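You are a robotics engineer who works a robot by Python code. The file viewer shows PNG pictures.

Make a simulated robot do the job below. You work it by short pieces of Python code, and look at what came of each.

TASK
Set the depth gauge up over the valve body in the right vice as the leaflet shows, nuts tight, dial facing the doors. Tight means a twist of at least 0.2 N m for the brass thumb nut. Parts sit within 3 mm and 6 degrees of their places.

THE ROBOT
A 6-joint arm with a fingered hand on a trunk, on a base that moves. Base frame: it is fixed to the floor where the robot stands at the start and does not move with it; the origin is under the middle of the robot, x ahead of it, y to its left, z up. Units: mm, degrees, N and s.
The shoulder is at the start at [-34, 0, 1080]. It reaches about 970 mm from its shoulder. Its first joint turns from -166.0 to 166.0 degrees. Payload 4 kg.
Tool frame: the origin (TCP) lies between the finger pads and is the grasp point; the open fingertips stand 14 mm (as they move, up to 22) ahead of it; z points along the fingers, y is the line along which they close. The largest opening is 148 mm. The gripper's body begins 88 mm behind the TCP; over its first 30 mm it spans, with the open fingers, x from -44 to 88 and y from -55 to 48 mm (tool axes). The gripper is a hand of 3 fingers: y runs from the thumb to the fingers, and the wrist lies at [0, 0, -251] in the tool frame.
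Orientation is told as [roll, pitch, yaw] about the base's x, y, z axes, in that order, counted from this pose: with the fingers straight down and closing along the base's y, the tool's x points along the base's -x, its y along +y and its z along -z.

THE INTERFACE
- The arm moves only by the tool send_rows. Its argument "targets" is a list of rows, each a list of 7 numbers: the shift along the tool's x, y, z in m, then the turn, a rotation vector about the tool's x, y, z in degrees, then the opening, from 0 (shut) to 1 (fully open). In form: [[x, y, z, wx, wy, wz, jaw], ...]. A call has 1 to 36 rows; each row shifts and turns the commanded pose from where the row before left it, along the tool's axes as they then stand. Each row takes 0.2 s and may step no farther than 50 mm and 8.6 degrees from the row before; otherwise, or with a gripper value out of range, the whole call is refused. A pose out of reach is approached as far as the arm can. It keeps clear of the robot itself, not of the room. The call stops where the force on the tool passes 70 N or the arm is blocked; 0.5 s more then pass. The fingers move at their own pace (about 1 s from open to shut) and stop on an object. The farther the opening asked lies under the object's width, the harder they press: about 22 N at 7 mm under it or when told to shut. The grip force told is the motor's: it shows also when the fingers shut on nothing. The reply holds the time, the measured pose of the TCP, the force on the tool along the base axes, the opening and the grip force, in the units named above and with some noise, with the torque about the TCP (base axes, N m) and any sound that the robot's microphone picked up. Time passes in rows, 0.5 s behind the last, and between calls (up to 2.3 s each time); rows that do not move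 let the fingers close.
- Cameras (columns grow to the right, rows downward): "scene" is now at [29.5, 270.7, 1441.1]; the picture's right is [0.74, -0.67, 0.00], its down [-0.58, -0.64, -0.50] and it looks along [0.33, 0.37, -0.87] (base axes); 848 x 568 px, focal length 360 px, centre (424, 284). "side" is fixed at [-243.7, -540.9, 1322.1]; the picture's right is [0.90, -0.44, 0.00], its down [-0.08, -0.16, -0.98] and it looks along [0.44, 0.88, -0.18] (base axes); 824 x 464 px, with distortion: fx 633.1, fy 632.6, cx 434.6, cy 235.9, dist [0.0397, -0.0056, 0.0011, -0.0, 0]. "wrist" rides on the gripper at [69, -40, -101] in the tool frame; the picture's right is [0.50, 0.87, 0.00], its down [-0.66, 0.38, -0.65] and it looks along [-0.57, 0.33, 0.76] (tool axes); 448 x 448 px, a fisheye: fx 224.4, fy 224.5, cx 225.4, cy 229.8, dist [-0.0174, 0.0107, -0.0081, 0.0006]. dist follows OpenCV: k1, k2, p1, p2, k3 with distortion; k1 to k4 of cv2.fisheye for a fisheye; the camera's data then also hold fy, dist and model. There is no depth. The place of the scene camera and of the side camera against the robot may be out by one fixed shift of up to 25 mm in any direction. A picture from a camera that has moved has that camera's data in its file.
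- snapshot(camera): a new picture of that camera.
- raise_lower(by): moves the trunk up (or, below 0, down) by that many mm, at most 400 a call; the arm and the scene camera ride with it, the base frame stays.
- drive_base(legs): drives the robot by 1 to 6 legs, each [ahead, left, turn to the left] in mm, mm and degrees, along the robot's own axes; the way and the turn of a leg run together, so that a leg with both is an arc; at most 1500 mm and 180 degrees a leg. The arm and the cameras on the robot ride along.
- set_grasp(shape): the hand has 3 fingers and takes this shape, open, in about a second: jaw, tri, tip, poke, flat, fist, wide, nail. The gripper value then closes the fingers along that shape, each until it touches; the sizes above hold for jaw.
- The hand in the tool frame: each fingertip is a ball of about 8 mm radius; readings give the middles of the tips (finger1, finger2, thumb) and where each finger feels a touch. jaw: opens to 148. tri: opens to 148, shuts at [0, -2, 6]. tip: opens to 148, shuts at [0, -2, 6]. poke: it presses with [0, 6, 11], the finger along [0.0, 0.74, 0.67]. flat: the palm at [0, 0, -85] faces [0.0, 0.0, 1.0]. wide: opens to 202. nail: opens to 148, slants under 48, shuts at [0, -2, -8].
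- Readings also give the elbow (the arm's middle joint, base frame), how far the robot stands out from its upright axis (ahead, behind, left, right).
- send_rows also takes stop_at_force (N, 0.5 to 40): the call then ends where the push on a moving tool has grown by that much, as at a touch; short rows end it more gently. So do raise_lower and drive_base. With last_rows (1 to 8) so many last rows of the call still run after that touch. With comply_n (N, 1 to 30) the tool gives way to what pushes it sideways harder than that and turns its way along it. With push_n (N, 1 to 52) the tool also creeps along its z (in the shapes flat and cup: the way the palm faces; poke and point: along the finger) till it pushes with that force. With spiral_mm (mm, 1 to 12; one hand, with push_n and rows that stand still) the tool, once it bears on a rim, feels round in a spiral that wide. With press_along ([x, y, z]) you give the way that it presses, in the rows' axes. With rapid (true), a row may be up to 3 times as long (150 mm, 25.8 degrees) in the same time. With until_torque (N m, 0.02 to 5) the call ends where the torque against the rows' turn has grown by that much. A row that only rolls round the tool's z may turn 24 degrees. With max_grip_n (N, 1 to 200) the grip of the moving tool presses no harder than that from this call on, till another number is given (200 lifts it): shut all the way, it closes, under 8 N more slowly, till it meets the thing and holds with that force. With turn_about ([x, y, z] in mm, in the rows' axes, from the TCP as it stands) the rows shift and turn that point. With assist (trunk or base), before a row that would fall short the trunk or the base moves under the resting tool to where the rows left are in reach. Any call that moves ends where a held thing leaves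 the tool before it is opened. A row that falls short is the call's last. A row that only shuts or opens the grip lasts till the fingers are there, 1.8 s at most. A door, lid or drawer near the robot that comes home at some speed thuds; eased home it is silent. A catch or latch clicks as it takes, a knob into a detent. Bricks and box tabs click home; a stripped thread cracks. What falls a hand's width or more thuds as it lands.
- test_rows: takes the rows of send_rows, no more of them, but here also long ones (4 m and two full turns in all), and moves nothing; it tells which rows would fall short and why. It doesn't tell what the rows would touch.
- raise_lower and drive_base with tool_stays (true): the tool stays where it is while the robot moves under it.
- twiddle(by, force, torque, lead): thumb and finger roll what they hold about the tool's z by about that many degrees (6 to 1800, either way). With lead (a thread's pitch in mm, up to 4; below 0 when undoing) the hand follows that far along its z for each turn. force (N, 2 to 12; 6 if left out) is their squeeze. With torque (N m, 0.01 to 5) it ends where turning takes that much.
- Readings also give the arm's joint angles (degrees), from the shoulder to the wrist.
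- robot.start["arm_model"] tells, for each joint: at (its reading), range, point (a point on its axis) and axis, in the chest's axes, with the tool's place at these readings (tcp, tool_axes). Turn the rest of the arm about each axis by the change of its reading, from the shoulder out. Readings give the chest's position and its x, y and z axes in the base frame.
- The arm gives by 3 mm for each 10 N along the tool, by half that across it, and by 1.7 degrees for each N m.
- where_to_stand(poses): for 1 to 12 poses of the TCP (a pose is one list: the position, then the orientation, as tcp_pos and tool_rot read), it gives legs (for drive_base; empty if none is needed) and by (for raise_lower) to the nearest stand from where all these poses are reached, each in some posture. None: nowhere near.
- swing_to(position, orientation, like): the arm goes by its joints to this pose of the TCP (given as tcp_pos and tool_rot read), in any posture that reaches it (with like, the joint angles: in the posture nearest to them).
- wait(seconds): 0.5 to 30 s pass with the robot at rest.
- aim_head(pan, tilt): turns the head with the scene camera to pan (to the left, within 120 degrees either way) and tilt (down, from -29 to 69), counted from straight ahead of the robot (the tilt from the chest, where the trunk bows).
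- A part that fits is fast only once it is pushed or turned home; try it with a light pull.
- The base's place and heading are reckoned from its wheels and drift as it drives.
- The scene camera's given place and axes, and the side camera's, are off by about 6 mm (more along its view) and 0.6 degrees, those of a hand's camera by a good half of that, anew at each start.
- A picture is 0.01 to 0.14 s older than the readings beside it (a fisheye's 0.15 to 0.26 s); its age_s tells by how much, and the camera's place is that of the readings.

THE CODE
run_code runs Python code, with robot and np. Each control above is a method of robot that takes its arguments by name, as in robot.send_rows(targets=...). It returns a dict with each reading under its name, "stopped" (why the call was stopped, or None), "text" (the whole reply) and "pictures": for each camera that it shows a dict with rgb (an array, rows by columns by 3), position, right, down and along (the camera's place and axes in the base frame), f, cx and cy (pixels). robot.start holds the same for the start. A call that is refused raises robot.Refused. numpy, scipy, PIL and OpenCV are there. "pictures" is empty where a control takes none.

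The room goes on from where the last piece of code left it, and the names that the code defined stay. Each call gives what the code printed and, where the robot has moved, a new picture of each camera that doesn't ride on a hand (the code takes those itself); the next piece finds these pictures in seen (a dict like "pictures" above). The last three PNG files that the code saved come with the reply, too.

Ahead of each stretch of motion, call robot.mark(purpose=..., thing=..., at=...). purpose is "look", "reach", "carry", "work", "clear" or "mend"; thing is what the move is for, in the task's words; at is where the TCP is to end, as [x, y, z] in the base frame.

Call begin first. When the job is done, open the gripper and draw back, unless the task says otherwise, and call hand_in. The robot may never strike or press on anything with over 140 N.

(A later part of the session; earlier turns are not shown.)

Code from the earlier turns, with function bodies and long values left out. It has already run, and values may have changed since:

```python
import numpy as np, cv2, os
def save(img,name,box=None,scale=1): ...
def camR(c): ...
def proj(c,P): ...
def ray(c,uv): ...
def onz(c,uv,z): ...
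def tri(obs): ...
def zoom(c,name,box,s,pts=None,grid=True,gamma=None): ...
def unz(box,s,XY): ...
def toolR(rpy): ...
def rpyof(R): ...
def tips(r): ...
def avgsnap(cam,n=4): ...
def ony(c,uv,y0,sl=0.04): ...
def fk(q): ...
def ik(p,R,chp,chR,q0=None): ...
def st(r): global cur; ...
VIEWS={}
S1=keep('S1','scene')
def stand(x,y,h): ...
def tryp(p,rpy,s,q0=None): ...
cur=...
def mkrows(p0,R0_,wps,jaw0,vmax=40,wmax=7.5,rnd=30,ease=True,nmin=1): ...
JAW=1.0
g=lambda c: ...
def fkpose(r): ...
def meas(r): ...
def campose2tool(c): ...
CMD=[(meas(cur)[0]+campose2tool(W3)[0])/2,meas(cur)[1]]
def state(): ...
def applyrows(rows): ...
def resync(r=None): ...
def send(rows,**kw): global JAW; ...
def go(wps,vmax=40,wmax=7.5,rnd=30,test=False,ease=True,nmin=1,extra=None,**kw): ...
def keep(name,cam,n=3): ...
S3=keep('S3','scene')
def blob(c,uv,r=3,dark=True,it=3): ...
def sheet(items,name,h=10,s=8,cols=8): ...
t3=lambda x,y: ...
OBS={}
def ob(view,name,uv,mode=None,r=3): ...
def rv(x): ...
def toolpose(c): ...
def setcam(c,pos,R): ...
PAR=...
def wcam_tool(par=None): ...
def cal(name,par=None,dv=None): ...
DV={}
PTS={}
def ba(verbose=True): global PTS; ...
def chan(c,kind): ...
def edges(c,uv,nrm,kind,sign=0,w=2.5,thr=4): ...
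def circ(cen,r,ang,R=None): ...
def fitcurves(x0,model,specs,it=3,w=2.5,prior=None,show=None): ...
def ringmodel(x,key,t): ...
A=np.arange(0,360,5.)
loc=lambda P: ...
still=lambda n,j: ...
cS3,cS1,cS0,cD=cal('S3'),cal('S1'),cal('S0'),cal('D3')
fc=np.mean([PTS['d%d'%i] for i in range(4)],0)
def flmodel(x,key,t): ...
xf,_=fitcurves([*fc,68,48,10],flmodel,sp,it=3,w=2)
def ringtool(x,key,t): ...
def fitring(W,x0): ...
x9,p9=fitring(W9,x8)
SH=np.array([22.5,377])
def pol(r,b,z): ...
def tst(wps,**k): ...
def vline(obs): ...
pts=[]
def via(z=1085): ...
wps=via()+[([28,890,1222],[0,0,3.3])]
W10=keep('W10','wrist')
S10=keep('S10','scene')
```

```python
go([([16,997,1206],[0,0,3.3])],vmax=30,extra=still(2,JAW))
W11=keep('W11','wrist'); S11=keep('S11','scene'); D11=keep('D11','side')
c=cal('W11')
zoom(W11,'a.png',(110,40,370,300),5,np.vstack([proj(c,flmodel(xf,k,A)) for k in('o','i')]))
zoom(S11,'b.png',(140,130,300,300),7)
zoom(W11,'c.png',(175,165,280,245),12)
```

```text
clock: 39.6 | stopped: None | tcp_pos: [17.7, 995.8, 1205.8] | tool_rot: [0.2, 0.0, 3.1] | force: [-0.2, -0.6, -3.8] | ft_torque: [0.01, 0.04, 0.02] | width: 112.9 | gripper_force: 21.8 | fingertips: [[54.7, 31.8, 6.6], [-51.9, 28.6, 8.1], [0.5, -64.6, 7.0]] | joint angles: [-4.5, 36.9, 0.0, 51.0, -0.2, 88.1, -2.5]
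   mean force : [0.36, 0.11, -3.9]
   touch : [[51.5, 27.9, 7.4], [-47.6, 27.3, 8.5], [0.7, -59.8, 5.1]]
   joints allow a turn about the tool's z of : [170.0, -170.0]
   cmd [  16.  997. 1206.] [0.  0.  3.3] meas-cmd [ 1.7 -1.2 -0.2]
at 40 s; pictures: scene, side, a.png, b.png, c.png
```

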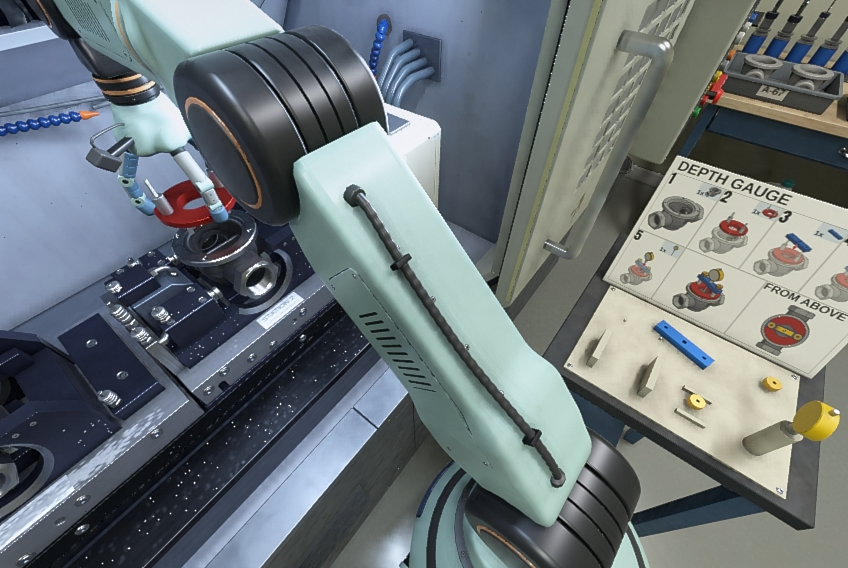

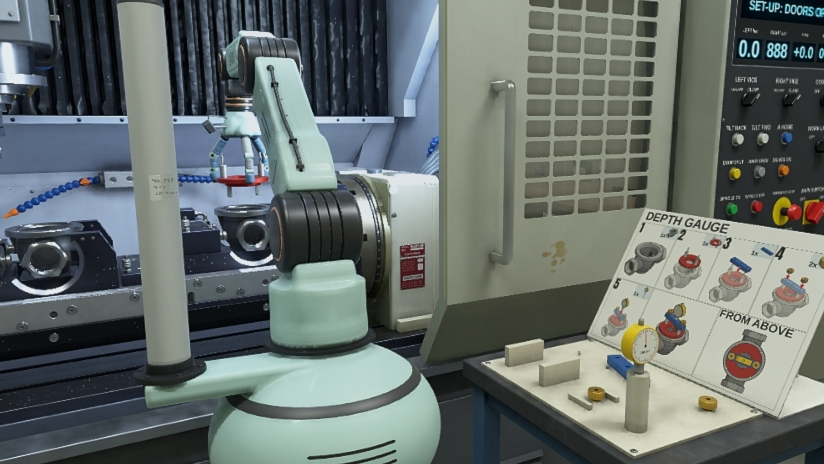

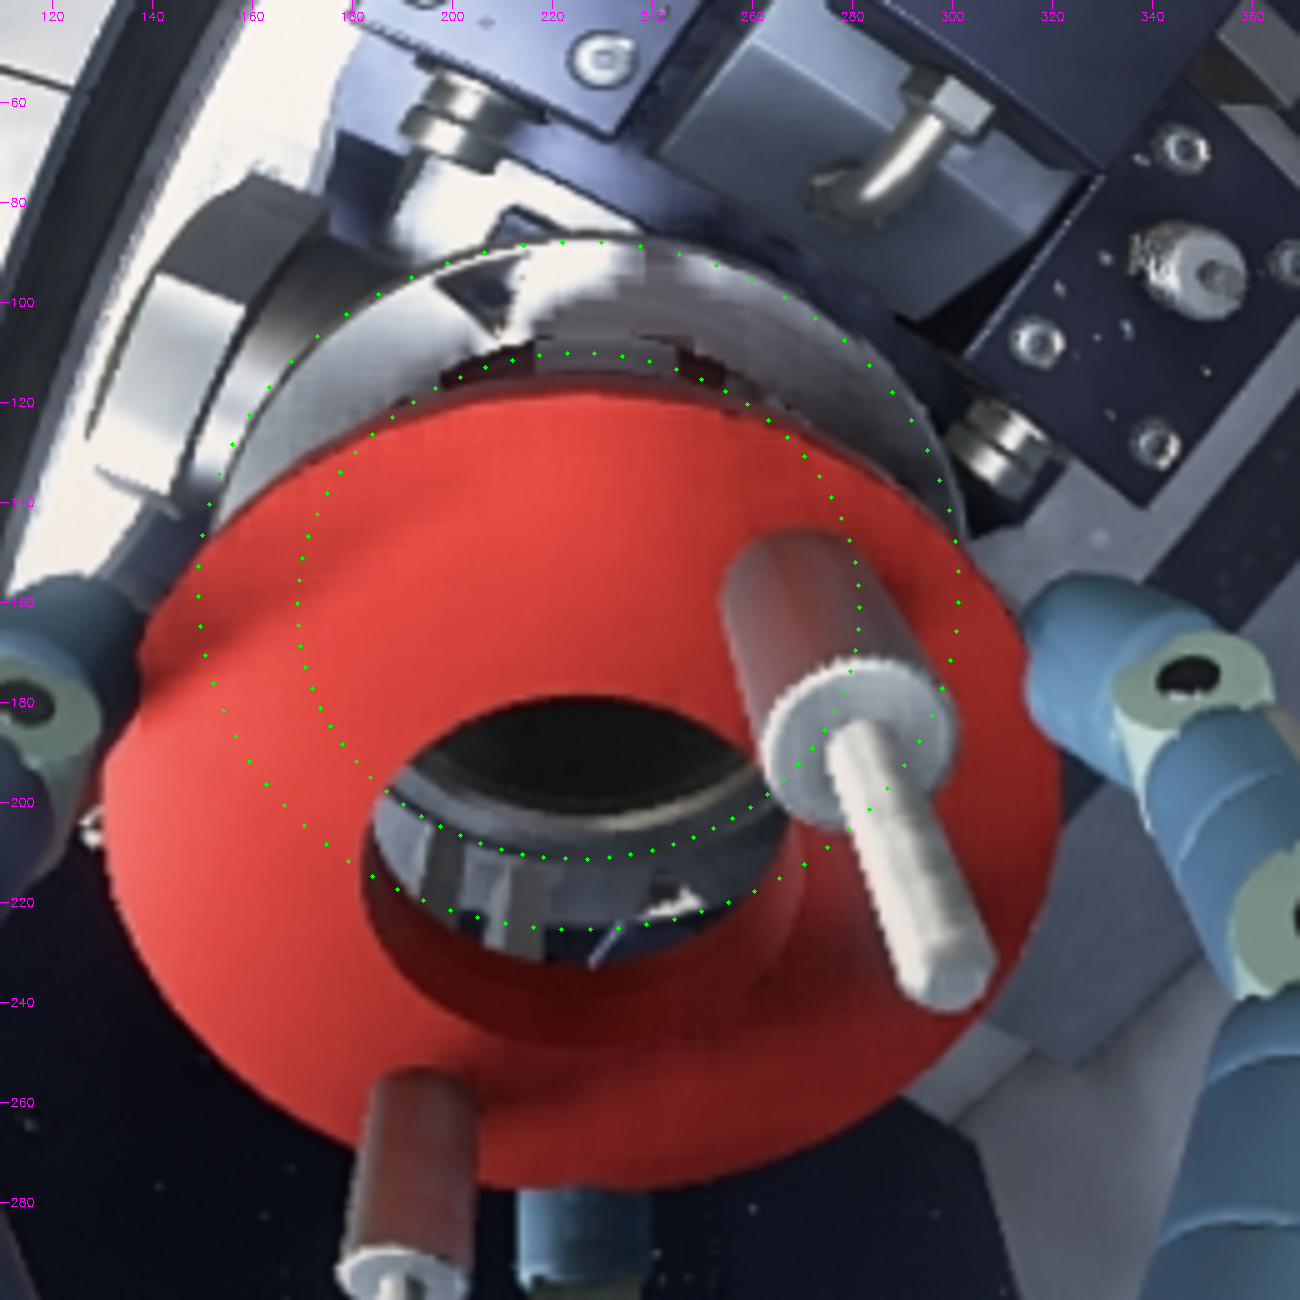

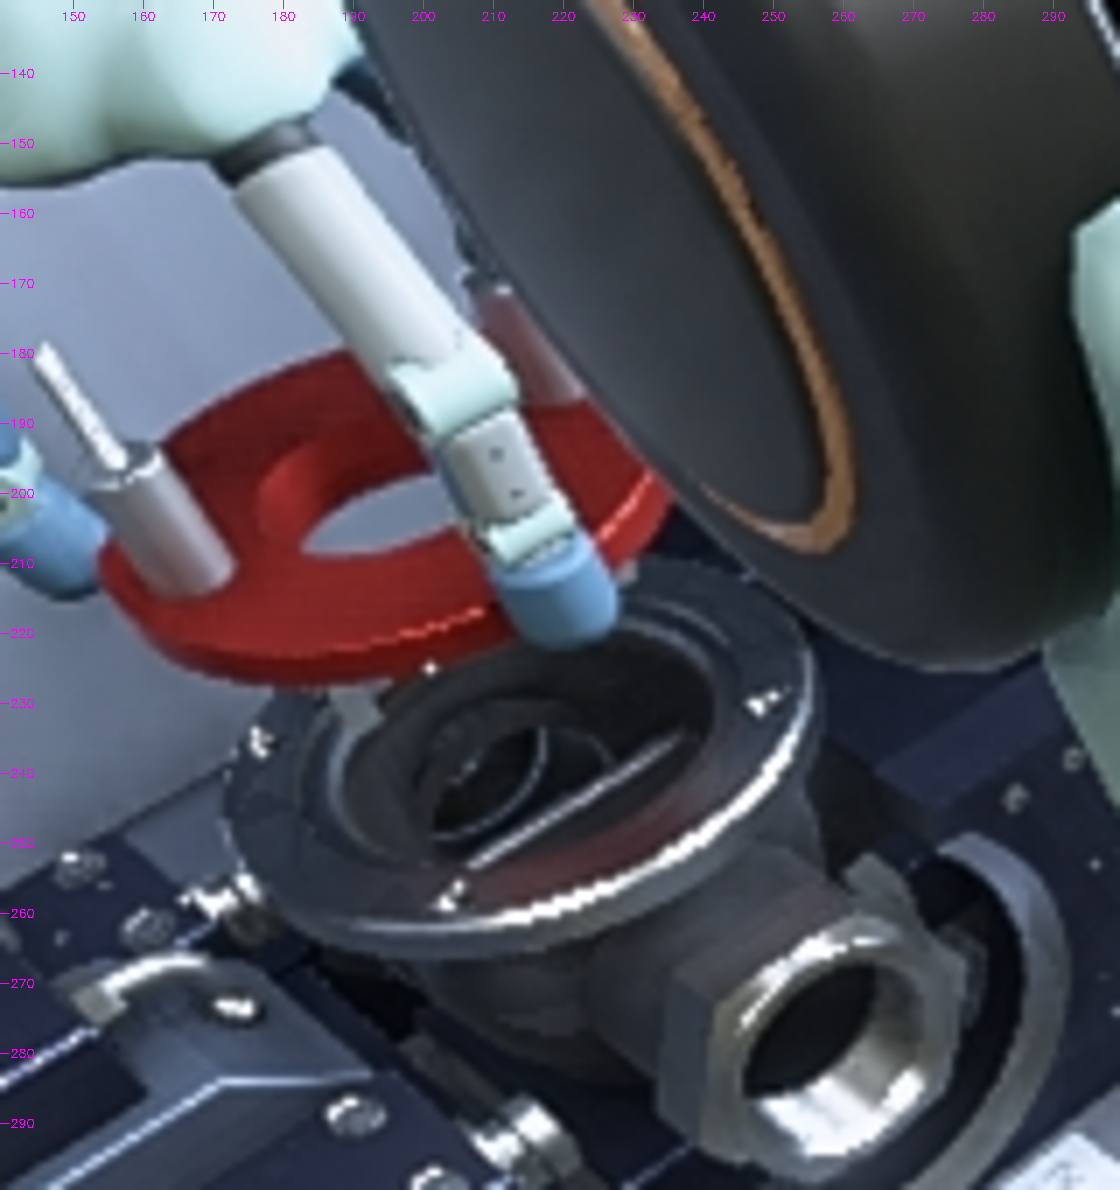

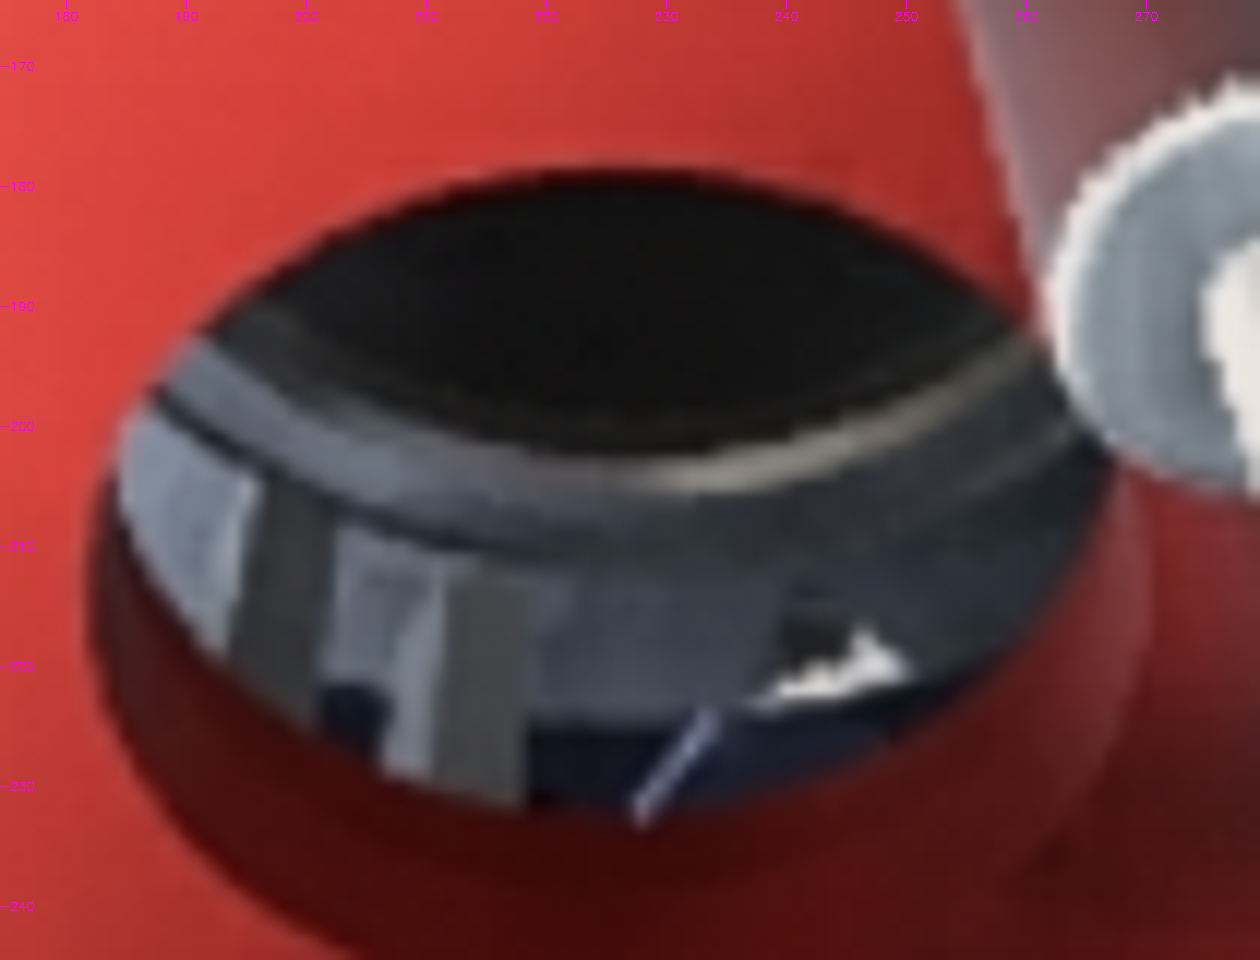

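```python
for v,d in {'W10':dict(v2=t3(900,266),v1=t3(975,326),v3=t3(1127,474),v4=t3(1162,516),v5=t3(1055,220),v6=t3(983,154),v7=t3(1230,434)),
  'W11':dict(v1=(230,51.5),v3=(317,108),v4=(340.7,128.3),v7=(346.5,69.7),v2=(194.5,35.5)),
  'S3':dict(v1=(190.5,288.3),v2=(202,298.7),v3=(160.5,261.7),v4=(150.7,253.3))}.items():
    for k,p in d.items(): OBS[(v,k)]=p
items=[(v+' '+k,VIEWS[v],uv) for (v,k),uv in OBS.items() if k[0]=='v']
sheet(items,'a.png',h=10,s=10,cols=6)
zoom(W11,'b.png',(135,70,320,160),7.5)
```

```text
at 40 s; pictures: a.png, b.png
```

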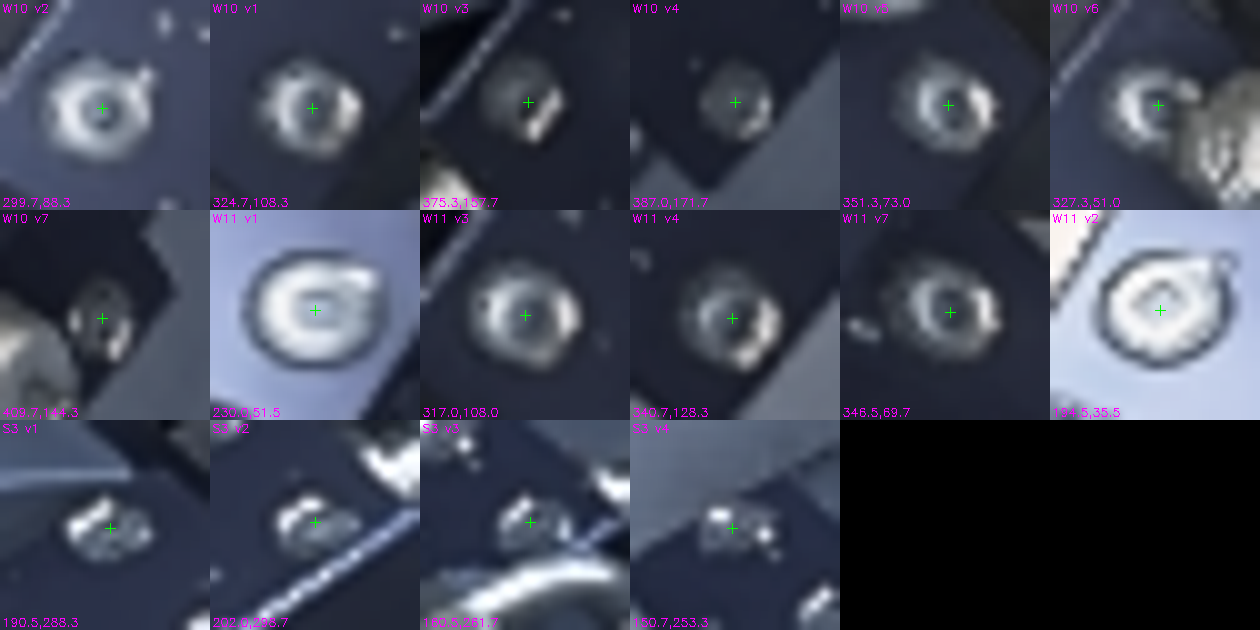

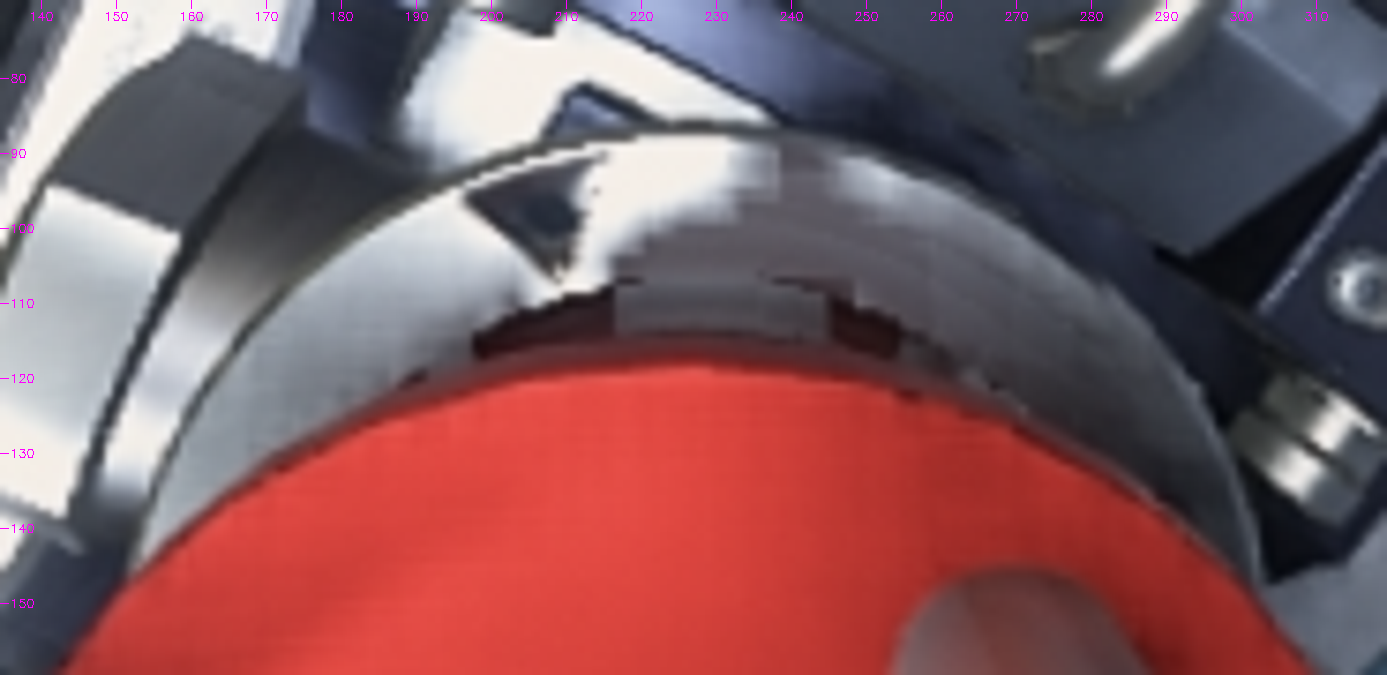

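```python
OBS[('W11','v1')]=(230.4,51.5);OBS[('W11','v2')]=(194.7,35.1);OBS[('W11','v3')]=(317.4,108.2);OBS[('W10','v1')]=(325.0,108.3);OBS[('W10','v2')]=(299.9,88.5)
OBS[('S3','v1')]=(190.2,287.8);OBS[('S3','v2')]=(201.8,298.6);OBS[('S3','v4')]=(150.5,253.0)
import io,contextlib
ba(verbose=False); print({k:v for k,v in PAR.items()}); print({k:PTS[k] for k in PTS if k[0] in 'vd'}); print(DV['W10'],DV['W11'])
cS3,cS1,cS0,cD=cal('S3'),cal('S1'),cal('S0'),cal('D3')
c=cal('W11')
def flmodel(x,key,t):
    r,dz={'o':(x[3],0),'os':(x[3]+.3,1),'i':(x[4],0),'ob':(x[3]+.3,x[5])}[key]
    return circ(x[:3]-[0,0,dz],r,t)
spW=[(c,'ob',np.arange(195,235,2.),'gray',0),(c,'os',np.r_[np.arange(145,180,2.),np.arange(248,282,2.)],'gray',0),(c,'o',np.arange(24,50,1.5),'gray',0),(c,'i',np.arange(-5,25,2.),'gray',-1)]
sp=[]
for cc in (cS0,cS1,cS3):
    b=np.degrees(np.arctan2(fc[1]-cc['position'][1],fc[0]-cc['position'][0]))
    far=A[np.abs((A-b+180)%360-180)<80]; near=A[np.abs((A-b)%360-180)<70]
    sp+=[(cc,'o',far,'gray',0),(cc,'ob',near,'gray',0)]
x0=np.array([18.4,998,1130.5,67,49,11])
xs,_=fitcurves(x0,flmodel,sp,it=3,w=2,prior=lambda x:(x[4]-49)/1)
xw,Dw=fitcurves(x0,flmodel,spW[:3],it=4,w=3,prior=lambda x:np.r_[(x[3]-xs[3])/.2,(x[4]-49)/1,(x[5]-11)/.2])
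xa,_=fitcurves(xw,flmodel,spW[:3]+sp,it=3,w=2,prior=lambda x:(x[4]-49)/1)
zoom(W11,'a.png',(135,70,320,240),7,np.vstack([proj(c,flmodel(xw,k,A)) for k in('o','i')]+[d[3] for d in Dw]))
# web highlight line
for z in (1095,1100,1105,1110):
    q=[onz(cS3,uv,z) for uv in[(206.5,253),(238.3,234.1)]]+[onz(cS1,uv,z) for uv in[(126.5,149.3),(151.3,137.6)]]
    print(z,np.array(q)[:,:2].ravel(),np.degrees(np.arctan2(*(q[1]-q[0])[1::-1])),np.degrees(np.arctan2(*(q[3]-q[2])[1::-1])))
d=PTS['b5']-PTS['b2']; print('vice',np.degrees(np.arctan2(d[1],d[0])))
print([np.degrees(np.arctan2(*(PTS[a]-PTS[b])[1::-1])) for a,b in(('v1','v2'),('v4','v3'),('v4','v2'),('d1','d3'),('d0','d2'))])
```

```text
{'wt': array([ 0.39, -0.05,  0.17]), 'wr': array([0.19, 0.16, 0.09]), 'st': array([2.04, 0.79, 3.01]), 'sr': array([ 0.12, -0.27,  0.19]), 'sh': array([16.94,  2.41,  5.7 ]), 'dt': array([ 1.07, -3.96,  4.27]), 'dr': array([ 0.13,  0.1 , -0.12]), 'fr': array([3.98, 5.19, 0.82])}
{'d0': array([ -27.89, 1042.93, 1128.84]), 'd1': array([  55.69, 1048.8 , 1128.45]), 'd2': array([  59.94,  965.68, 1127.67]), 'd3': array([ -23.88,  959.38, 1128.09]), 'v1': array([ -66.74,  947.65, 1100.39]), 'v2': array([ -64.87,  913.74, 1100.13]), 'v3': array([ -72.  , 1041.86, 1099.7 ]), 'v4': array([ -73.87, 1075.41, 1099.11]), 'v7': array([-104.05, 1016.36, 1154.2 ])}
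[ 0.32 -0.07  0.09  0.01 -0.02  0.02] [-0.23  0.05 -0.07 -0.    0.01 -0.02]
fit [  16.89  999.9  1129.37   66.73   49.     11.09] +- [0.1  0.45 0.26 0.19 1.   0.27] ['31:0.12', '25:0.18', '31:0.12', '24:0.20', '29:0.18', '22:0.17']
fit [  16.42  999.4  1129.87   66.74   49.     10.94] +- [0.22 0.21 0.57 0.2  1.   0.21] ['13:0.61', '34:0.70', '15:0.28']
fit [  16.74  999.73 1129.27   66.94   49.     10.72] +- [0.08 0.14 0.12 0.09 1.   0.16] ['13:0.79', '33:0.47', '15:0.30', '31:0.13', '26:0.14', '31:0.20', '24:0.14', '28:0.17', '22:0.13']
1095 [  -9.16 1008.85   53.96 1011.32   -5.74 1012.56   39.04 1014.99] 2.2392719243306685 3.1116107468473726
1100 [ -10.13 1002.46   52.29 1004.9    -5.2  1004.11   39.07 1006.51] 2.2392719243306627 3.111610746847358
1105 [-11.1  996.06  50.62 998.48  -4.65 995.66  39.1  998.04] 2.239271924330553 3.1116107468473433
1110 [-12.07 989.67  48.95 992.06  -4.11 987.21  39.13 989.56] 2.2392719243306543 3.111610746847477
vice 3.361429026998863
[np.float64(93.15584935342888), np.float64(93.19886863200503), np.float64(93.1872051492018), np.float64(48.336304062323684), np.float64(138.66560370731074)]
at 40 s; pictures: a.png
```

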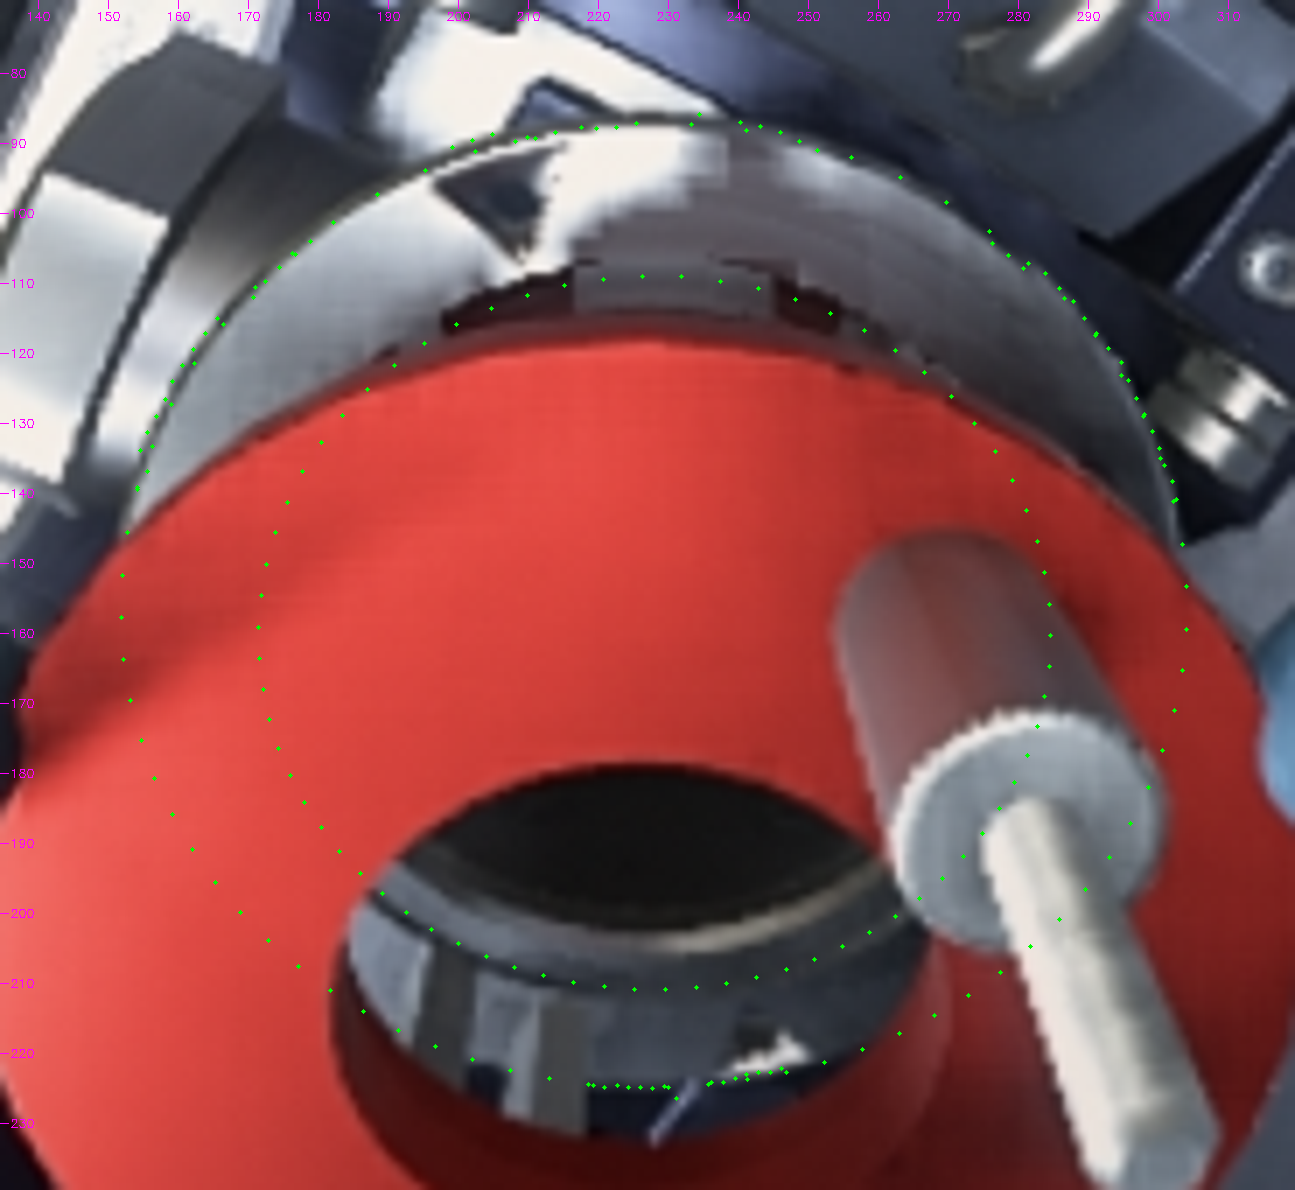

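```python
def toolcal(name):
    c=VIEWS[name]; cal(name); p,R=c['tp']; dv=DV.get(name,np.zeros(6)); return p+dv[:3],rv(dv[3:])@R
x11,_=fitring(W11,x9)
p,R=toolcal('W11'); rw=p+R@x11[:3]; ax=R@rv([x11[3],x11[4],0])@rv([0,0,x11[5]])
print('ring world',rw,'yaw',np.degrees(np.arctan2(-ax[1,0],-ax[0,0])),'axis',ax[:,2]*57.3)
FL=np.array([16.5,999.5,1129.5])
dxy=FL[:2]-rw[:2]; print(dxy)
tg=np.r_[CMD[0][:2]+dxy,1162]
go([(np.r_[tg[:2],1190],[-0.2,0,3.45]),(tg,None)],vmax=14,rnd=10,extra=still(2,JAW))
W12=keep('W12','wrist'); S12=keep('S12','scene'); D12=keep('D12','side')
c=cal('W12')
x12,_=fitring(W12,x11); p,R=toolcal('W12'); rw=p+R@x12[:3]; ax=R@rv([x12[3],x12[4],0])@rv([0,0,x12[5]])
print('ring world',rw,'yaw',np.degrees(np.arctan2(-ax[1,0],-ax[0,0])),'axis',ax[:,2]*57.3)
zoom(W12,'a.png',(110,70,350,290),5.5,np.vstack([proj(c,circ(FL,r_,A)) for r_ in(66.8,50)]))
zoom(S12,'b.png',(150,170,280,290),9)
```

```text
fit [-0.23 -0.22  1.85 -0.05 -0.29  0.6 ] +- [0.05 0.04 0.07 0.07 0.04 0.13] ['56:0.24', '48:0.29', '8:0.28', '11:0.25', '11:0.43']
ring world [  17.42  997.54 1203.78] yaw 2.4940292052307718 axis [  0.24   0.28 -57.3 ]
[-0.92  1.96]
clock: 41.2 | stopped: None | tcp_pos: [17.6, 997.8, 1161.0] | tool_rot: [-0.2, -0.3, 3.6] | force: [0.0, -0.4, -4.5] | ft_torque: [0.02, -0.06, -0.04] | width: 112.9 | gripper_force: 22.3 | fingertips: [[54.7, 31.8, 6.6], [-51.9, 28.6, 8.1], [0.5, -64.6, 7.0]] | joint angles: [-4.7, 37.4, 0.0, 57.5, -0.6, 81.5, -2.7]
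   mean force : [-0.09, -0.06, -3.96]
   touch : [[50.9, 28.4, 7.6], [-47.9, 27.3, 7.8], [0.6, -60.4, 5.2]]
   joints allow a turn about the tool's z of : [170.0, -170.0]
   cmd [  15.08  998.96 1162.  ] [-0.2   0.    3.45] meas-cmd [ 2.52 -1.16 -1.  ]
fit [-0.25 -0.19  1.92 -0.02 -0.28  0.56] +- [0.05 0.04 0.07 0.08 0.04 0.15] ['56:0.21', '54:0.28', '9:0.57', '11:0.28', '11:0.43']
ring world [  17.26  998.77 1158.72] yaw 3.0441909046116944 axis [  0.56  -0.18 -57.3 ]
at 41 s; pictures: scene, side, a.png, b.png
```

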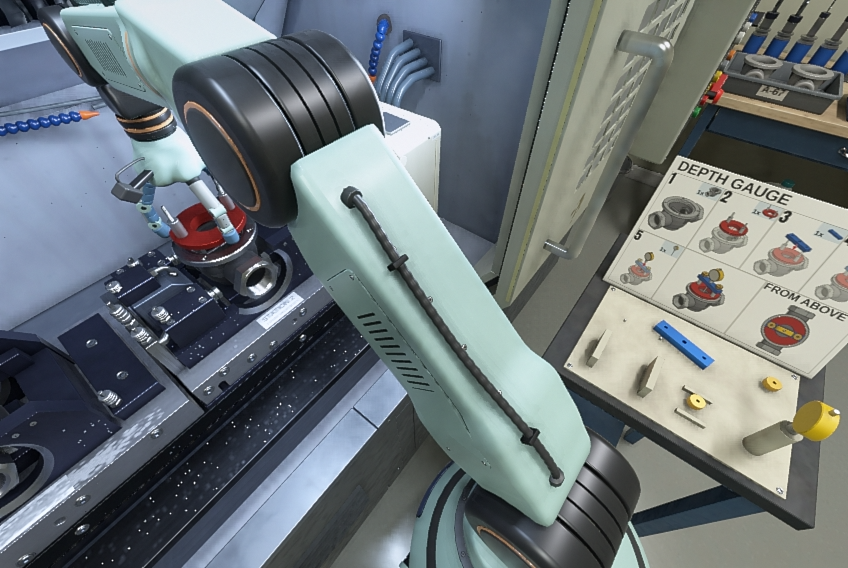

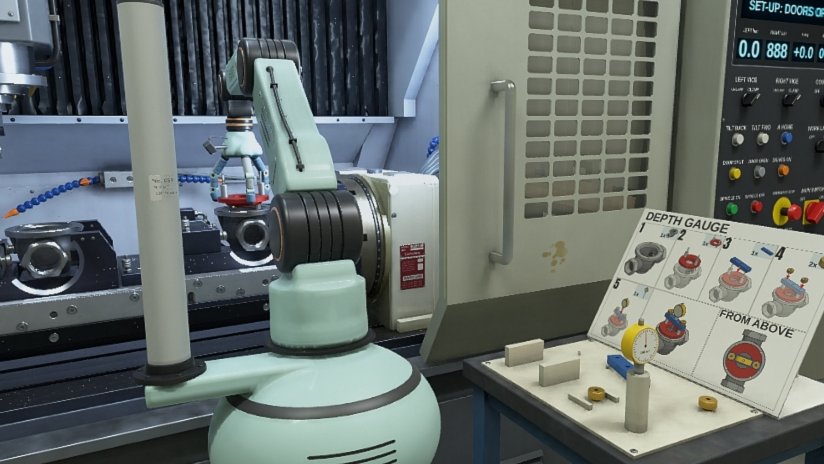

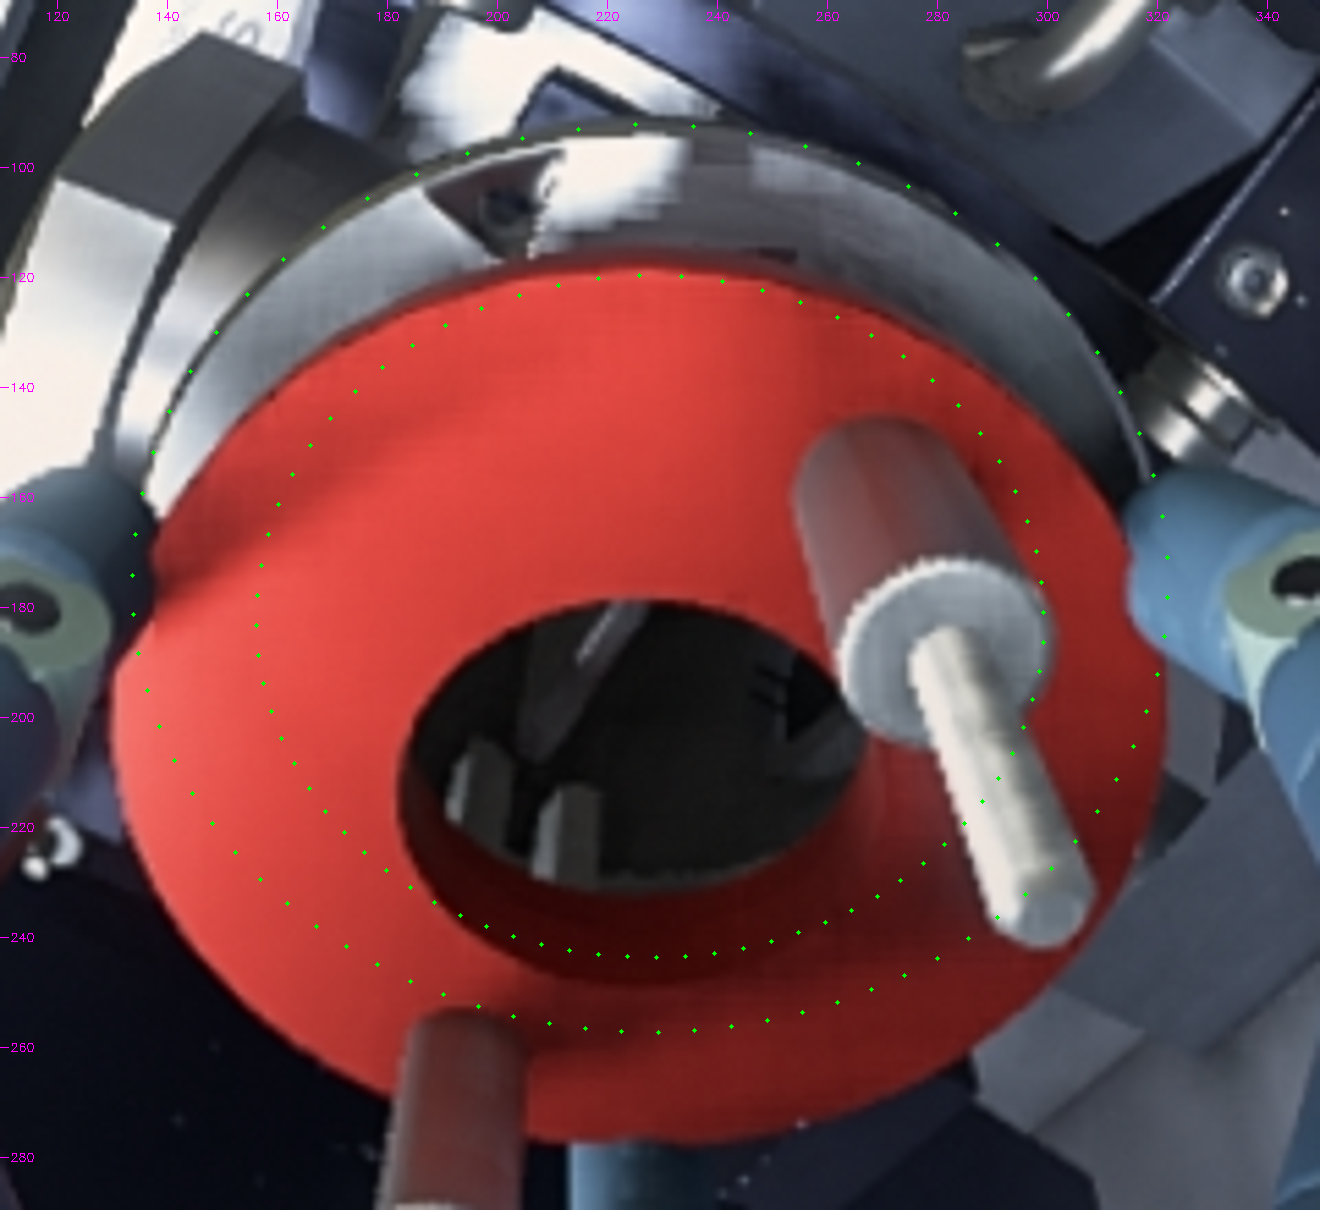

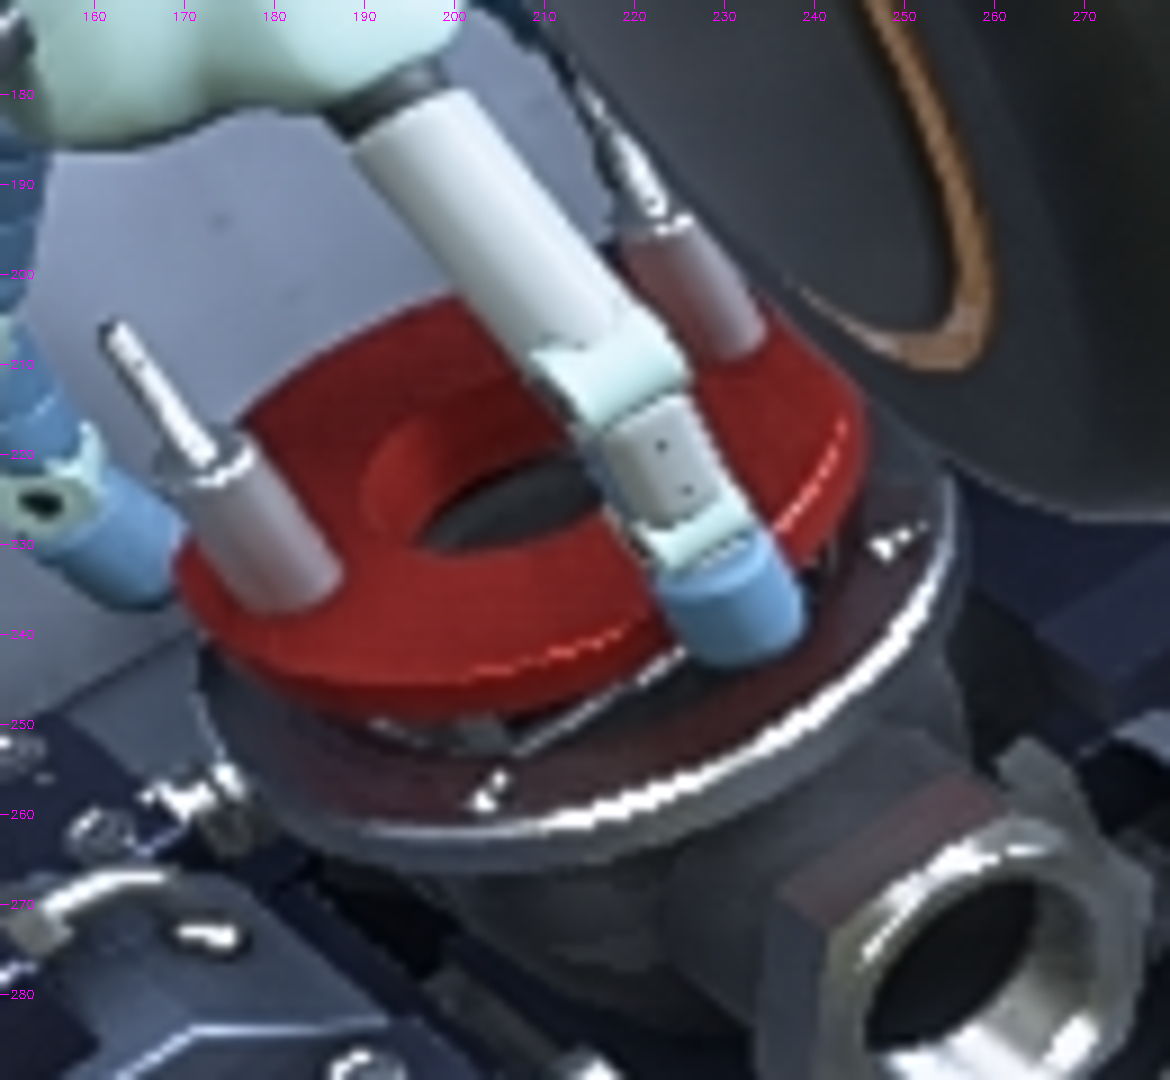

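```python
go([(CMD[0]+[-0.6,0.4,-22],[-0.05,0.2,3.55])],vmax=2.5,ease=False,stop_at_force=5)
print(cur['text'])
W13=keep('W13','wrist'); S13=keep('S13','scene'); D13=keep('D13','side')
x13,_=fitring(W13,x12); p,R=toolcal('W13'); rw=p+R@x13[:3]; ax=R@rv([x13[3],x13[4],0])@rv([0,0,x13[5]])
print('ring world',rw,'yaw',np.degrees(np.arctan2(-ax[1,0],-ax[0,0])),'axis',ax[:,2]*57.3)
zoom(W13,'a.png',(110,70,350,290),5.5,np.vstack([proj(cal('W13'),circ(FL,r_,A)) for r_ in(66.8,)]))
zoom(S13,'b.png',(150,170,280,290),9)
```

```text
clock: 43.4 | stopped: stopped in row 9: the force on the tool changed by as much as was asked; the commanded pose now lies on the row's line, as far along as the tool got | tcp_pos: [16.4, 998.2, 1146.3] | tool_rot: [-0.2, -0.4, 3.4] | force: [-0.3, 0.2, -3.8] | ft_torque: [-0.04, -0.05, 0.0] | width: 112.9 | gripper_force: 22.0 | fingertips: [[55.0, 30.0, 6.2], [-51.3, 30.3, 8.9], [0.5, -64.6, 7.0]] | joint angles: [-4.7, 37.8, 0.0, 59.3, -0.6, 79.3, -2.6]
   touch : [[50.6, 27.3, 6.9], [-47.9, 26.4, 7.8], [0.2, -60.1, 4.8]]
   joints allow a turn about the tool's z of : [170.0, -170.0]
   stopped in row 9 : the force on the tool changed by as much as was asked; the commanded pose now lies on the row's line, as far along as the tool got
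   resynced [  16.28  998.83 1146.43]
clock: 43.4
tcp_pos: [16.4, 998.2, 1146.3]
tool_rot: [-0.2, -0.4, 3.4]
force: [-0.3, 0.2, -3.8]
ft_torque: [-0.04, -0.05, 0.0]
width: 112.9
gripper_force: 22.0
shape: jaw
fingertips: [[55.0, 30.0, 6.2], [-51.3, 30.3, 8.9], [0.5, -64.6, 7.0]]
touch: [[50.6, 27.3, 6.9], [-47.9, 26.4, 7.8], [0.2, -60.1, 4.8]]
joint angles: [-4.7, 37.8, 0.0, 59.3, -0.6, 79.3, -2.6]
elbow: [20.8, 652.4, 1423.6]
joints allow a turn about the tool's z of: [170.0, -170.0]
trunk travel left (down, up): [-318.0, -1.0]
robot x, y, heading: [18.8, 381.9, 86.2]
stands out: [671.0, 260.0, 354.0, 260.0]
chest position: [19.9, 346.0, 1170.6]
chest axes: [[0.0683, 0.9955, -0.0659], [-0.9977, 0.0684, 0.0], [0.0045, 0.0658, 0.9978]]
head pan, tilt: [-45.0, 50.1]
stopped in row 9: the force on the tool changed by as much as was asked; the commanded pose now lies on the row's line, as far along as the tool got
fit [-0.14 -0.37  1.94  0.05 -0.33  0.45] +- [0.05 0.04 0.06 0.07 0.04 0.14] ['55:0.22', '55:0.20', '8:0.33', '11:0.27', '11:0.43']
ring world [  16.45  998.46 1144.49] yaw 3.0160693070618607 axis [  0.69  -0.18 -57.3 ]
at 43 s; pictures: scene, side, a.png, b.png
```

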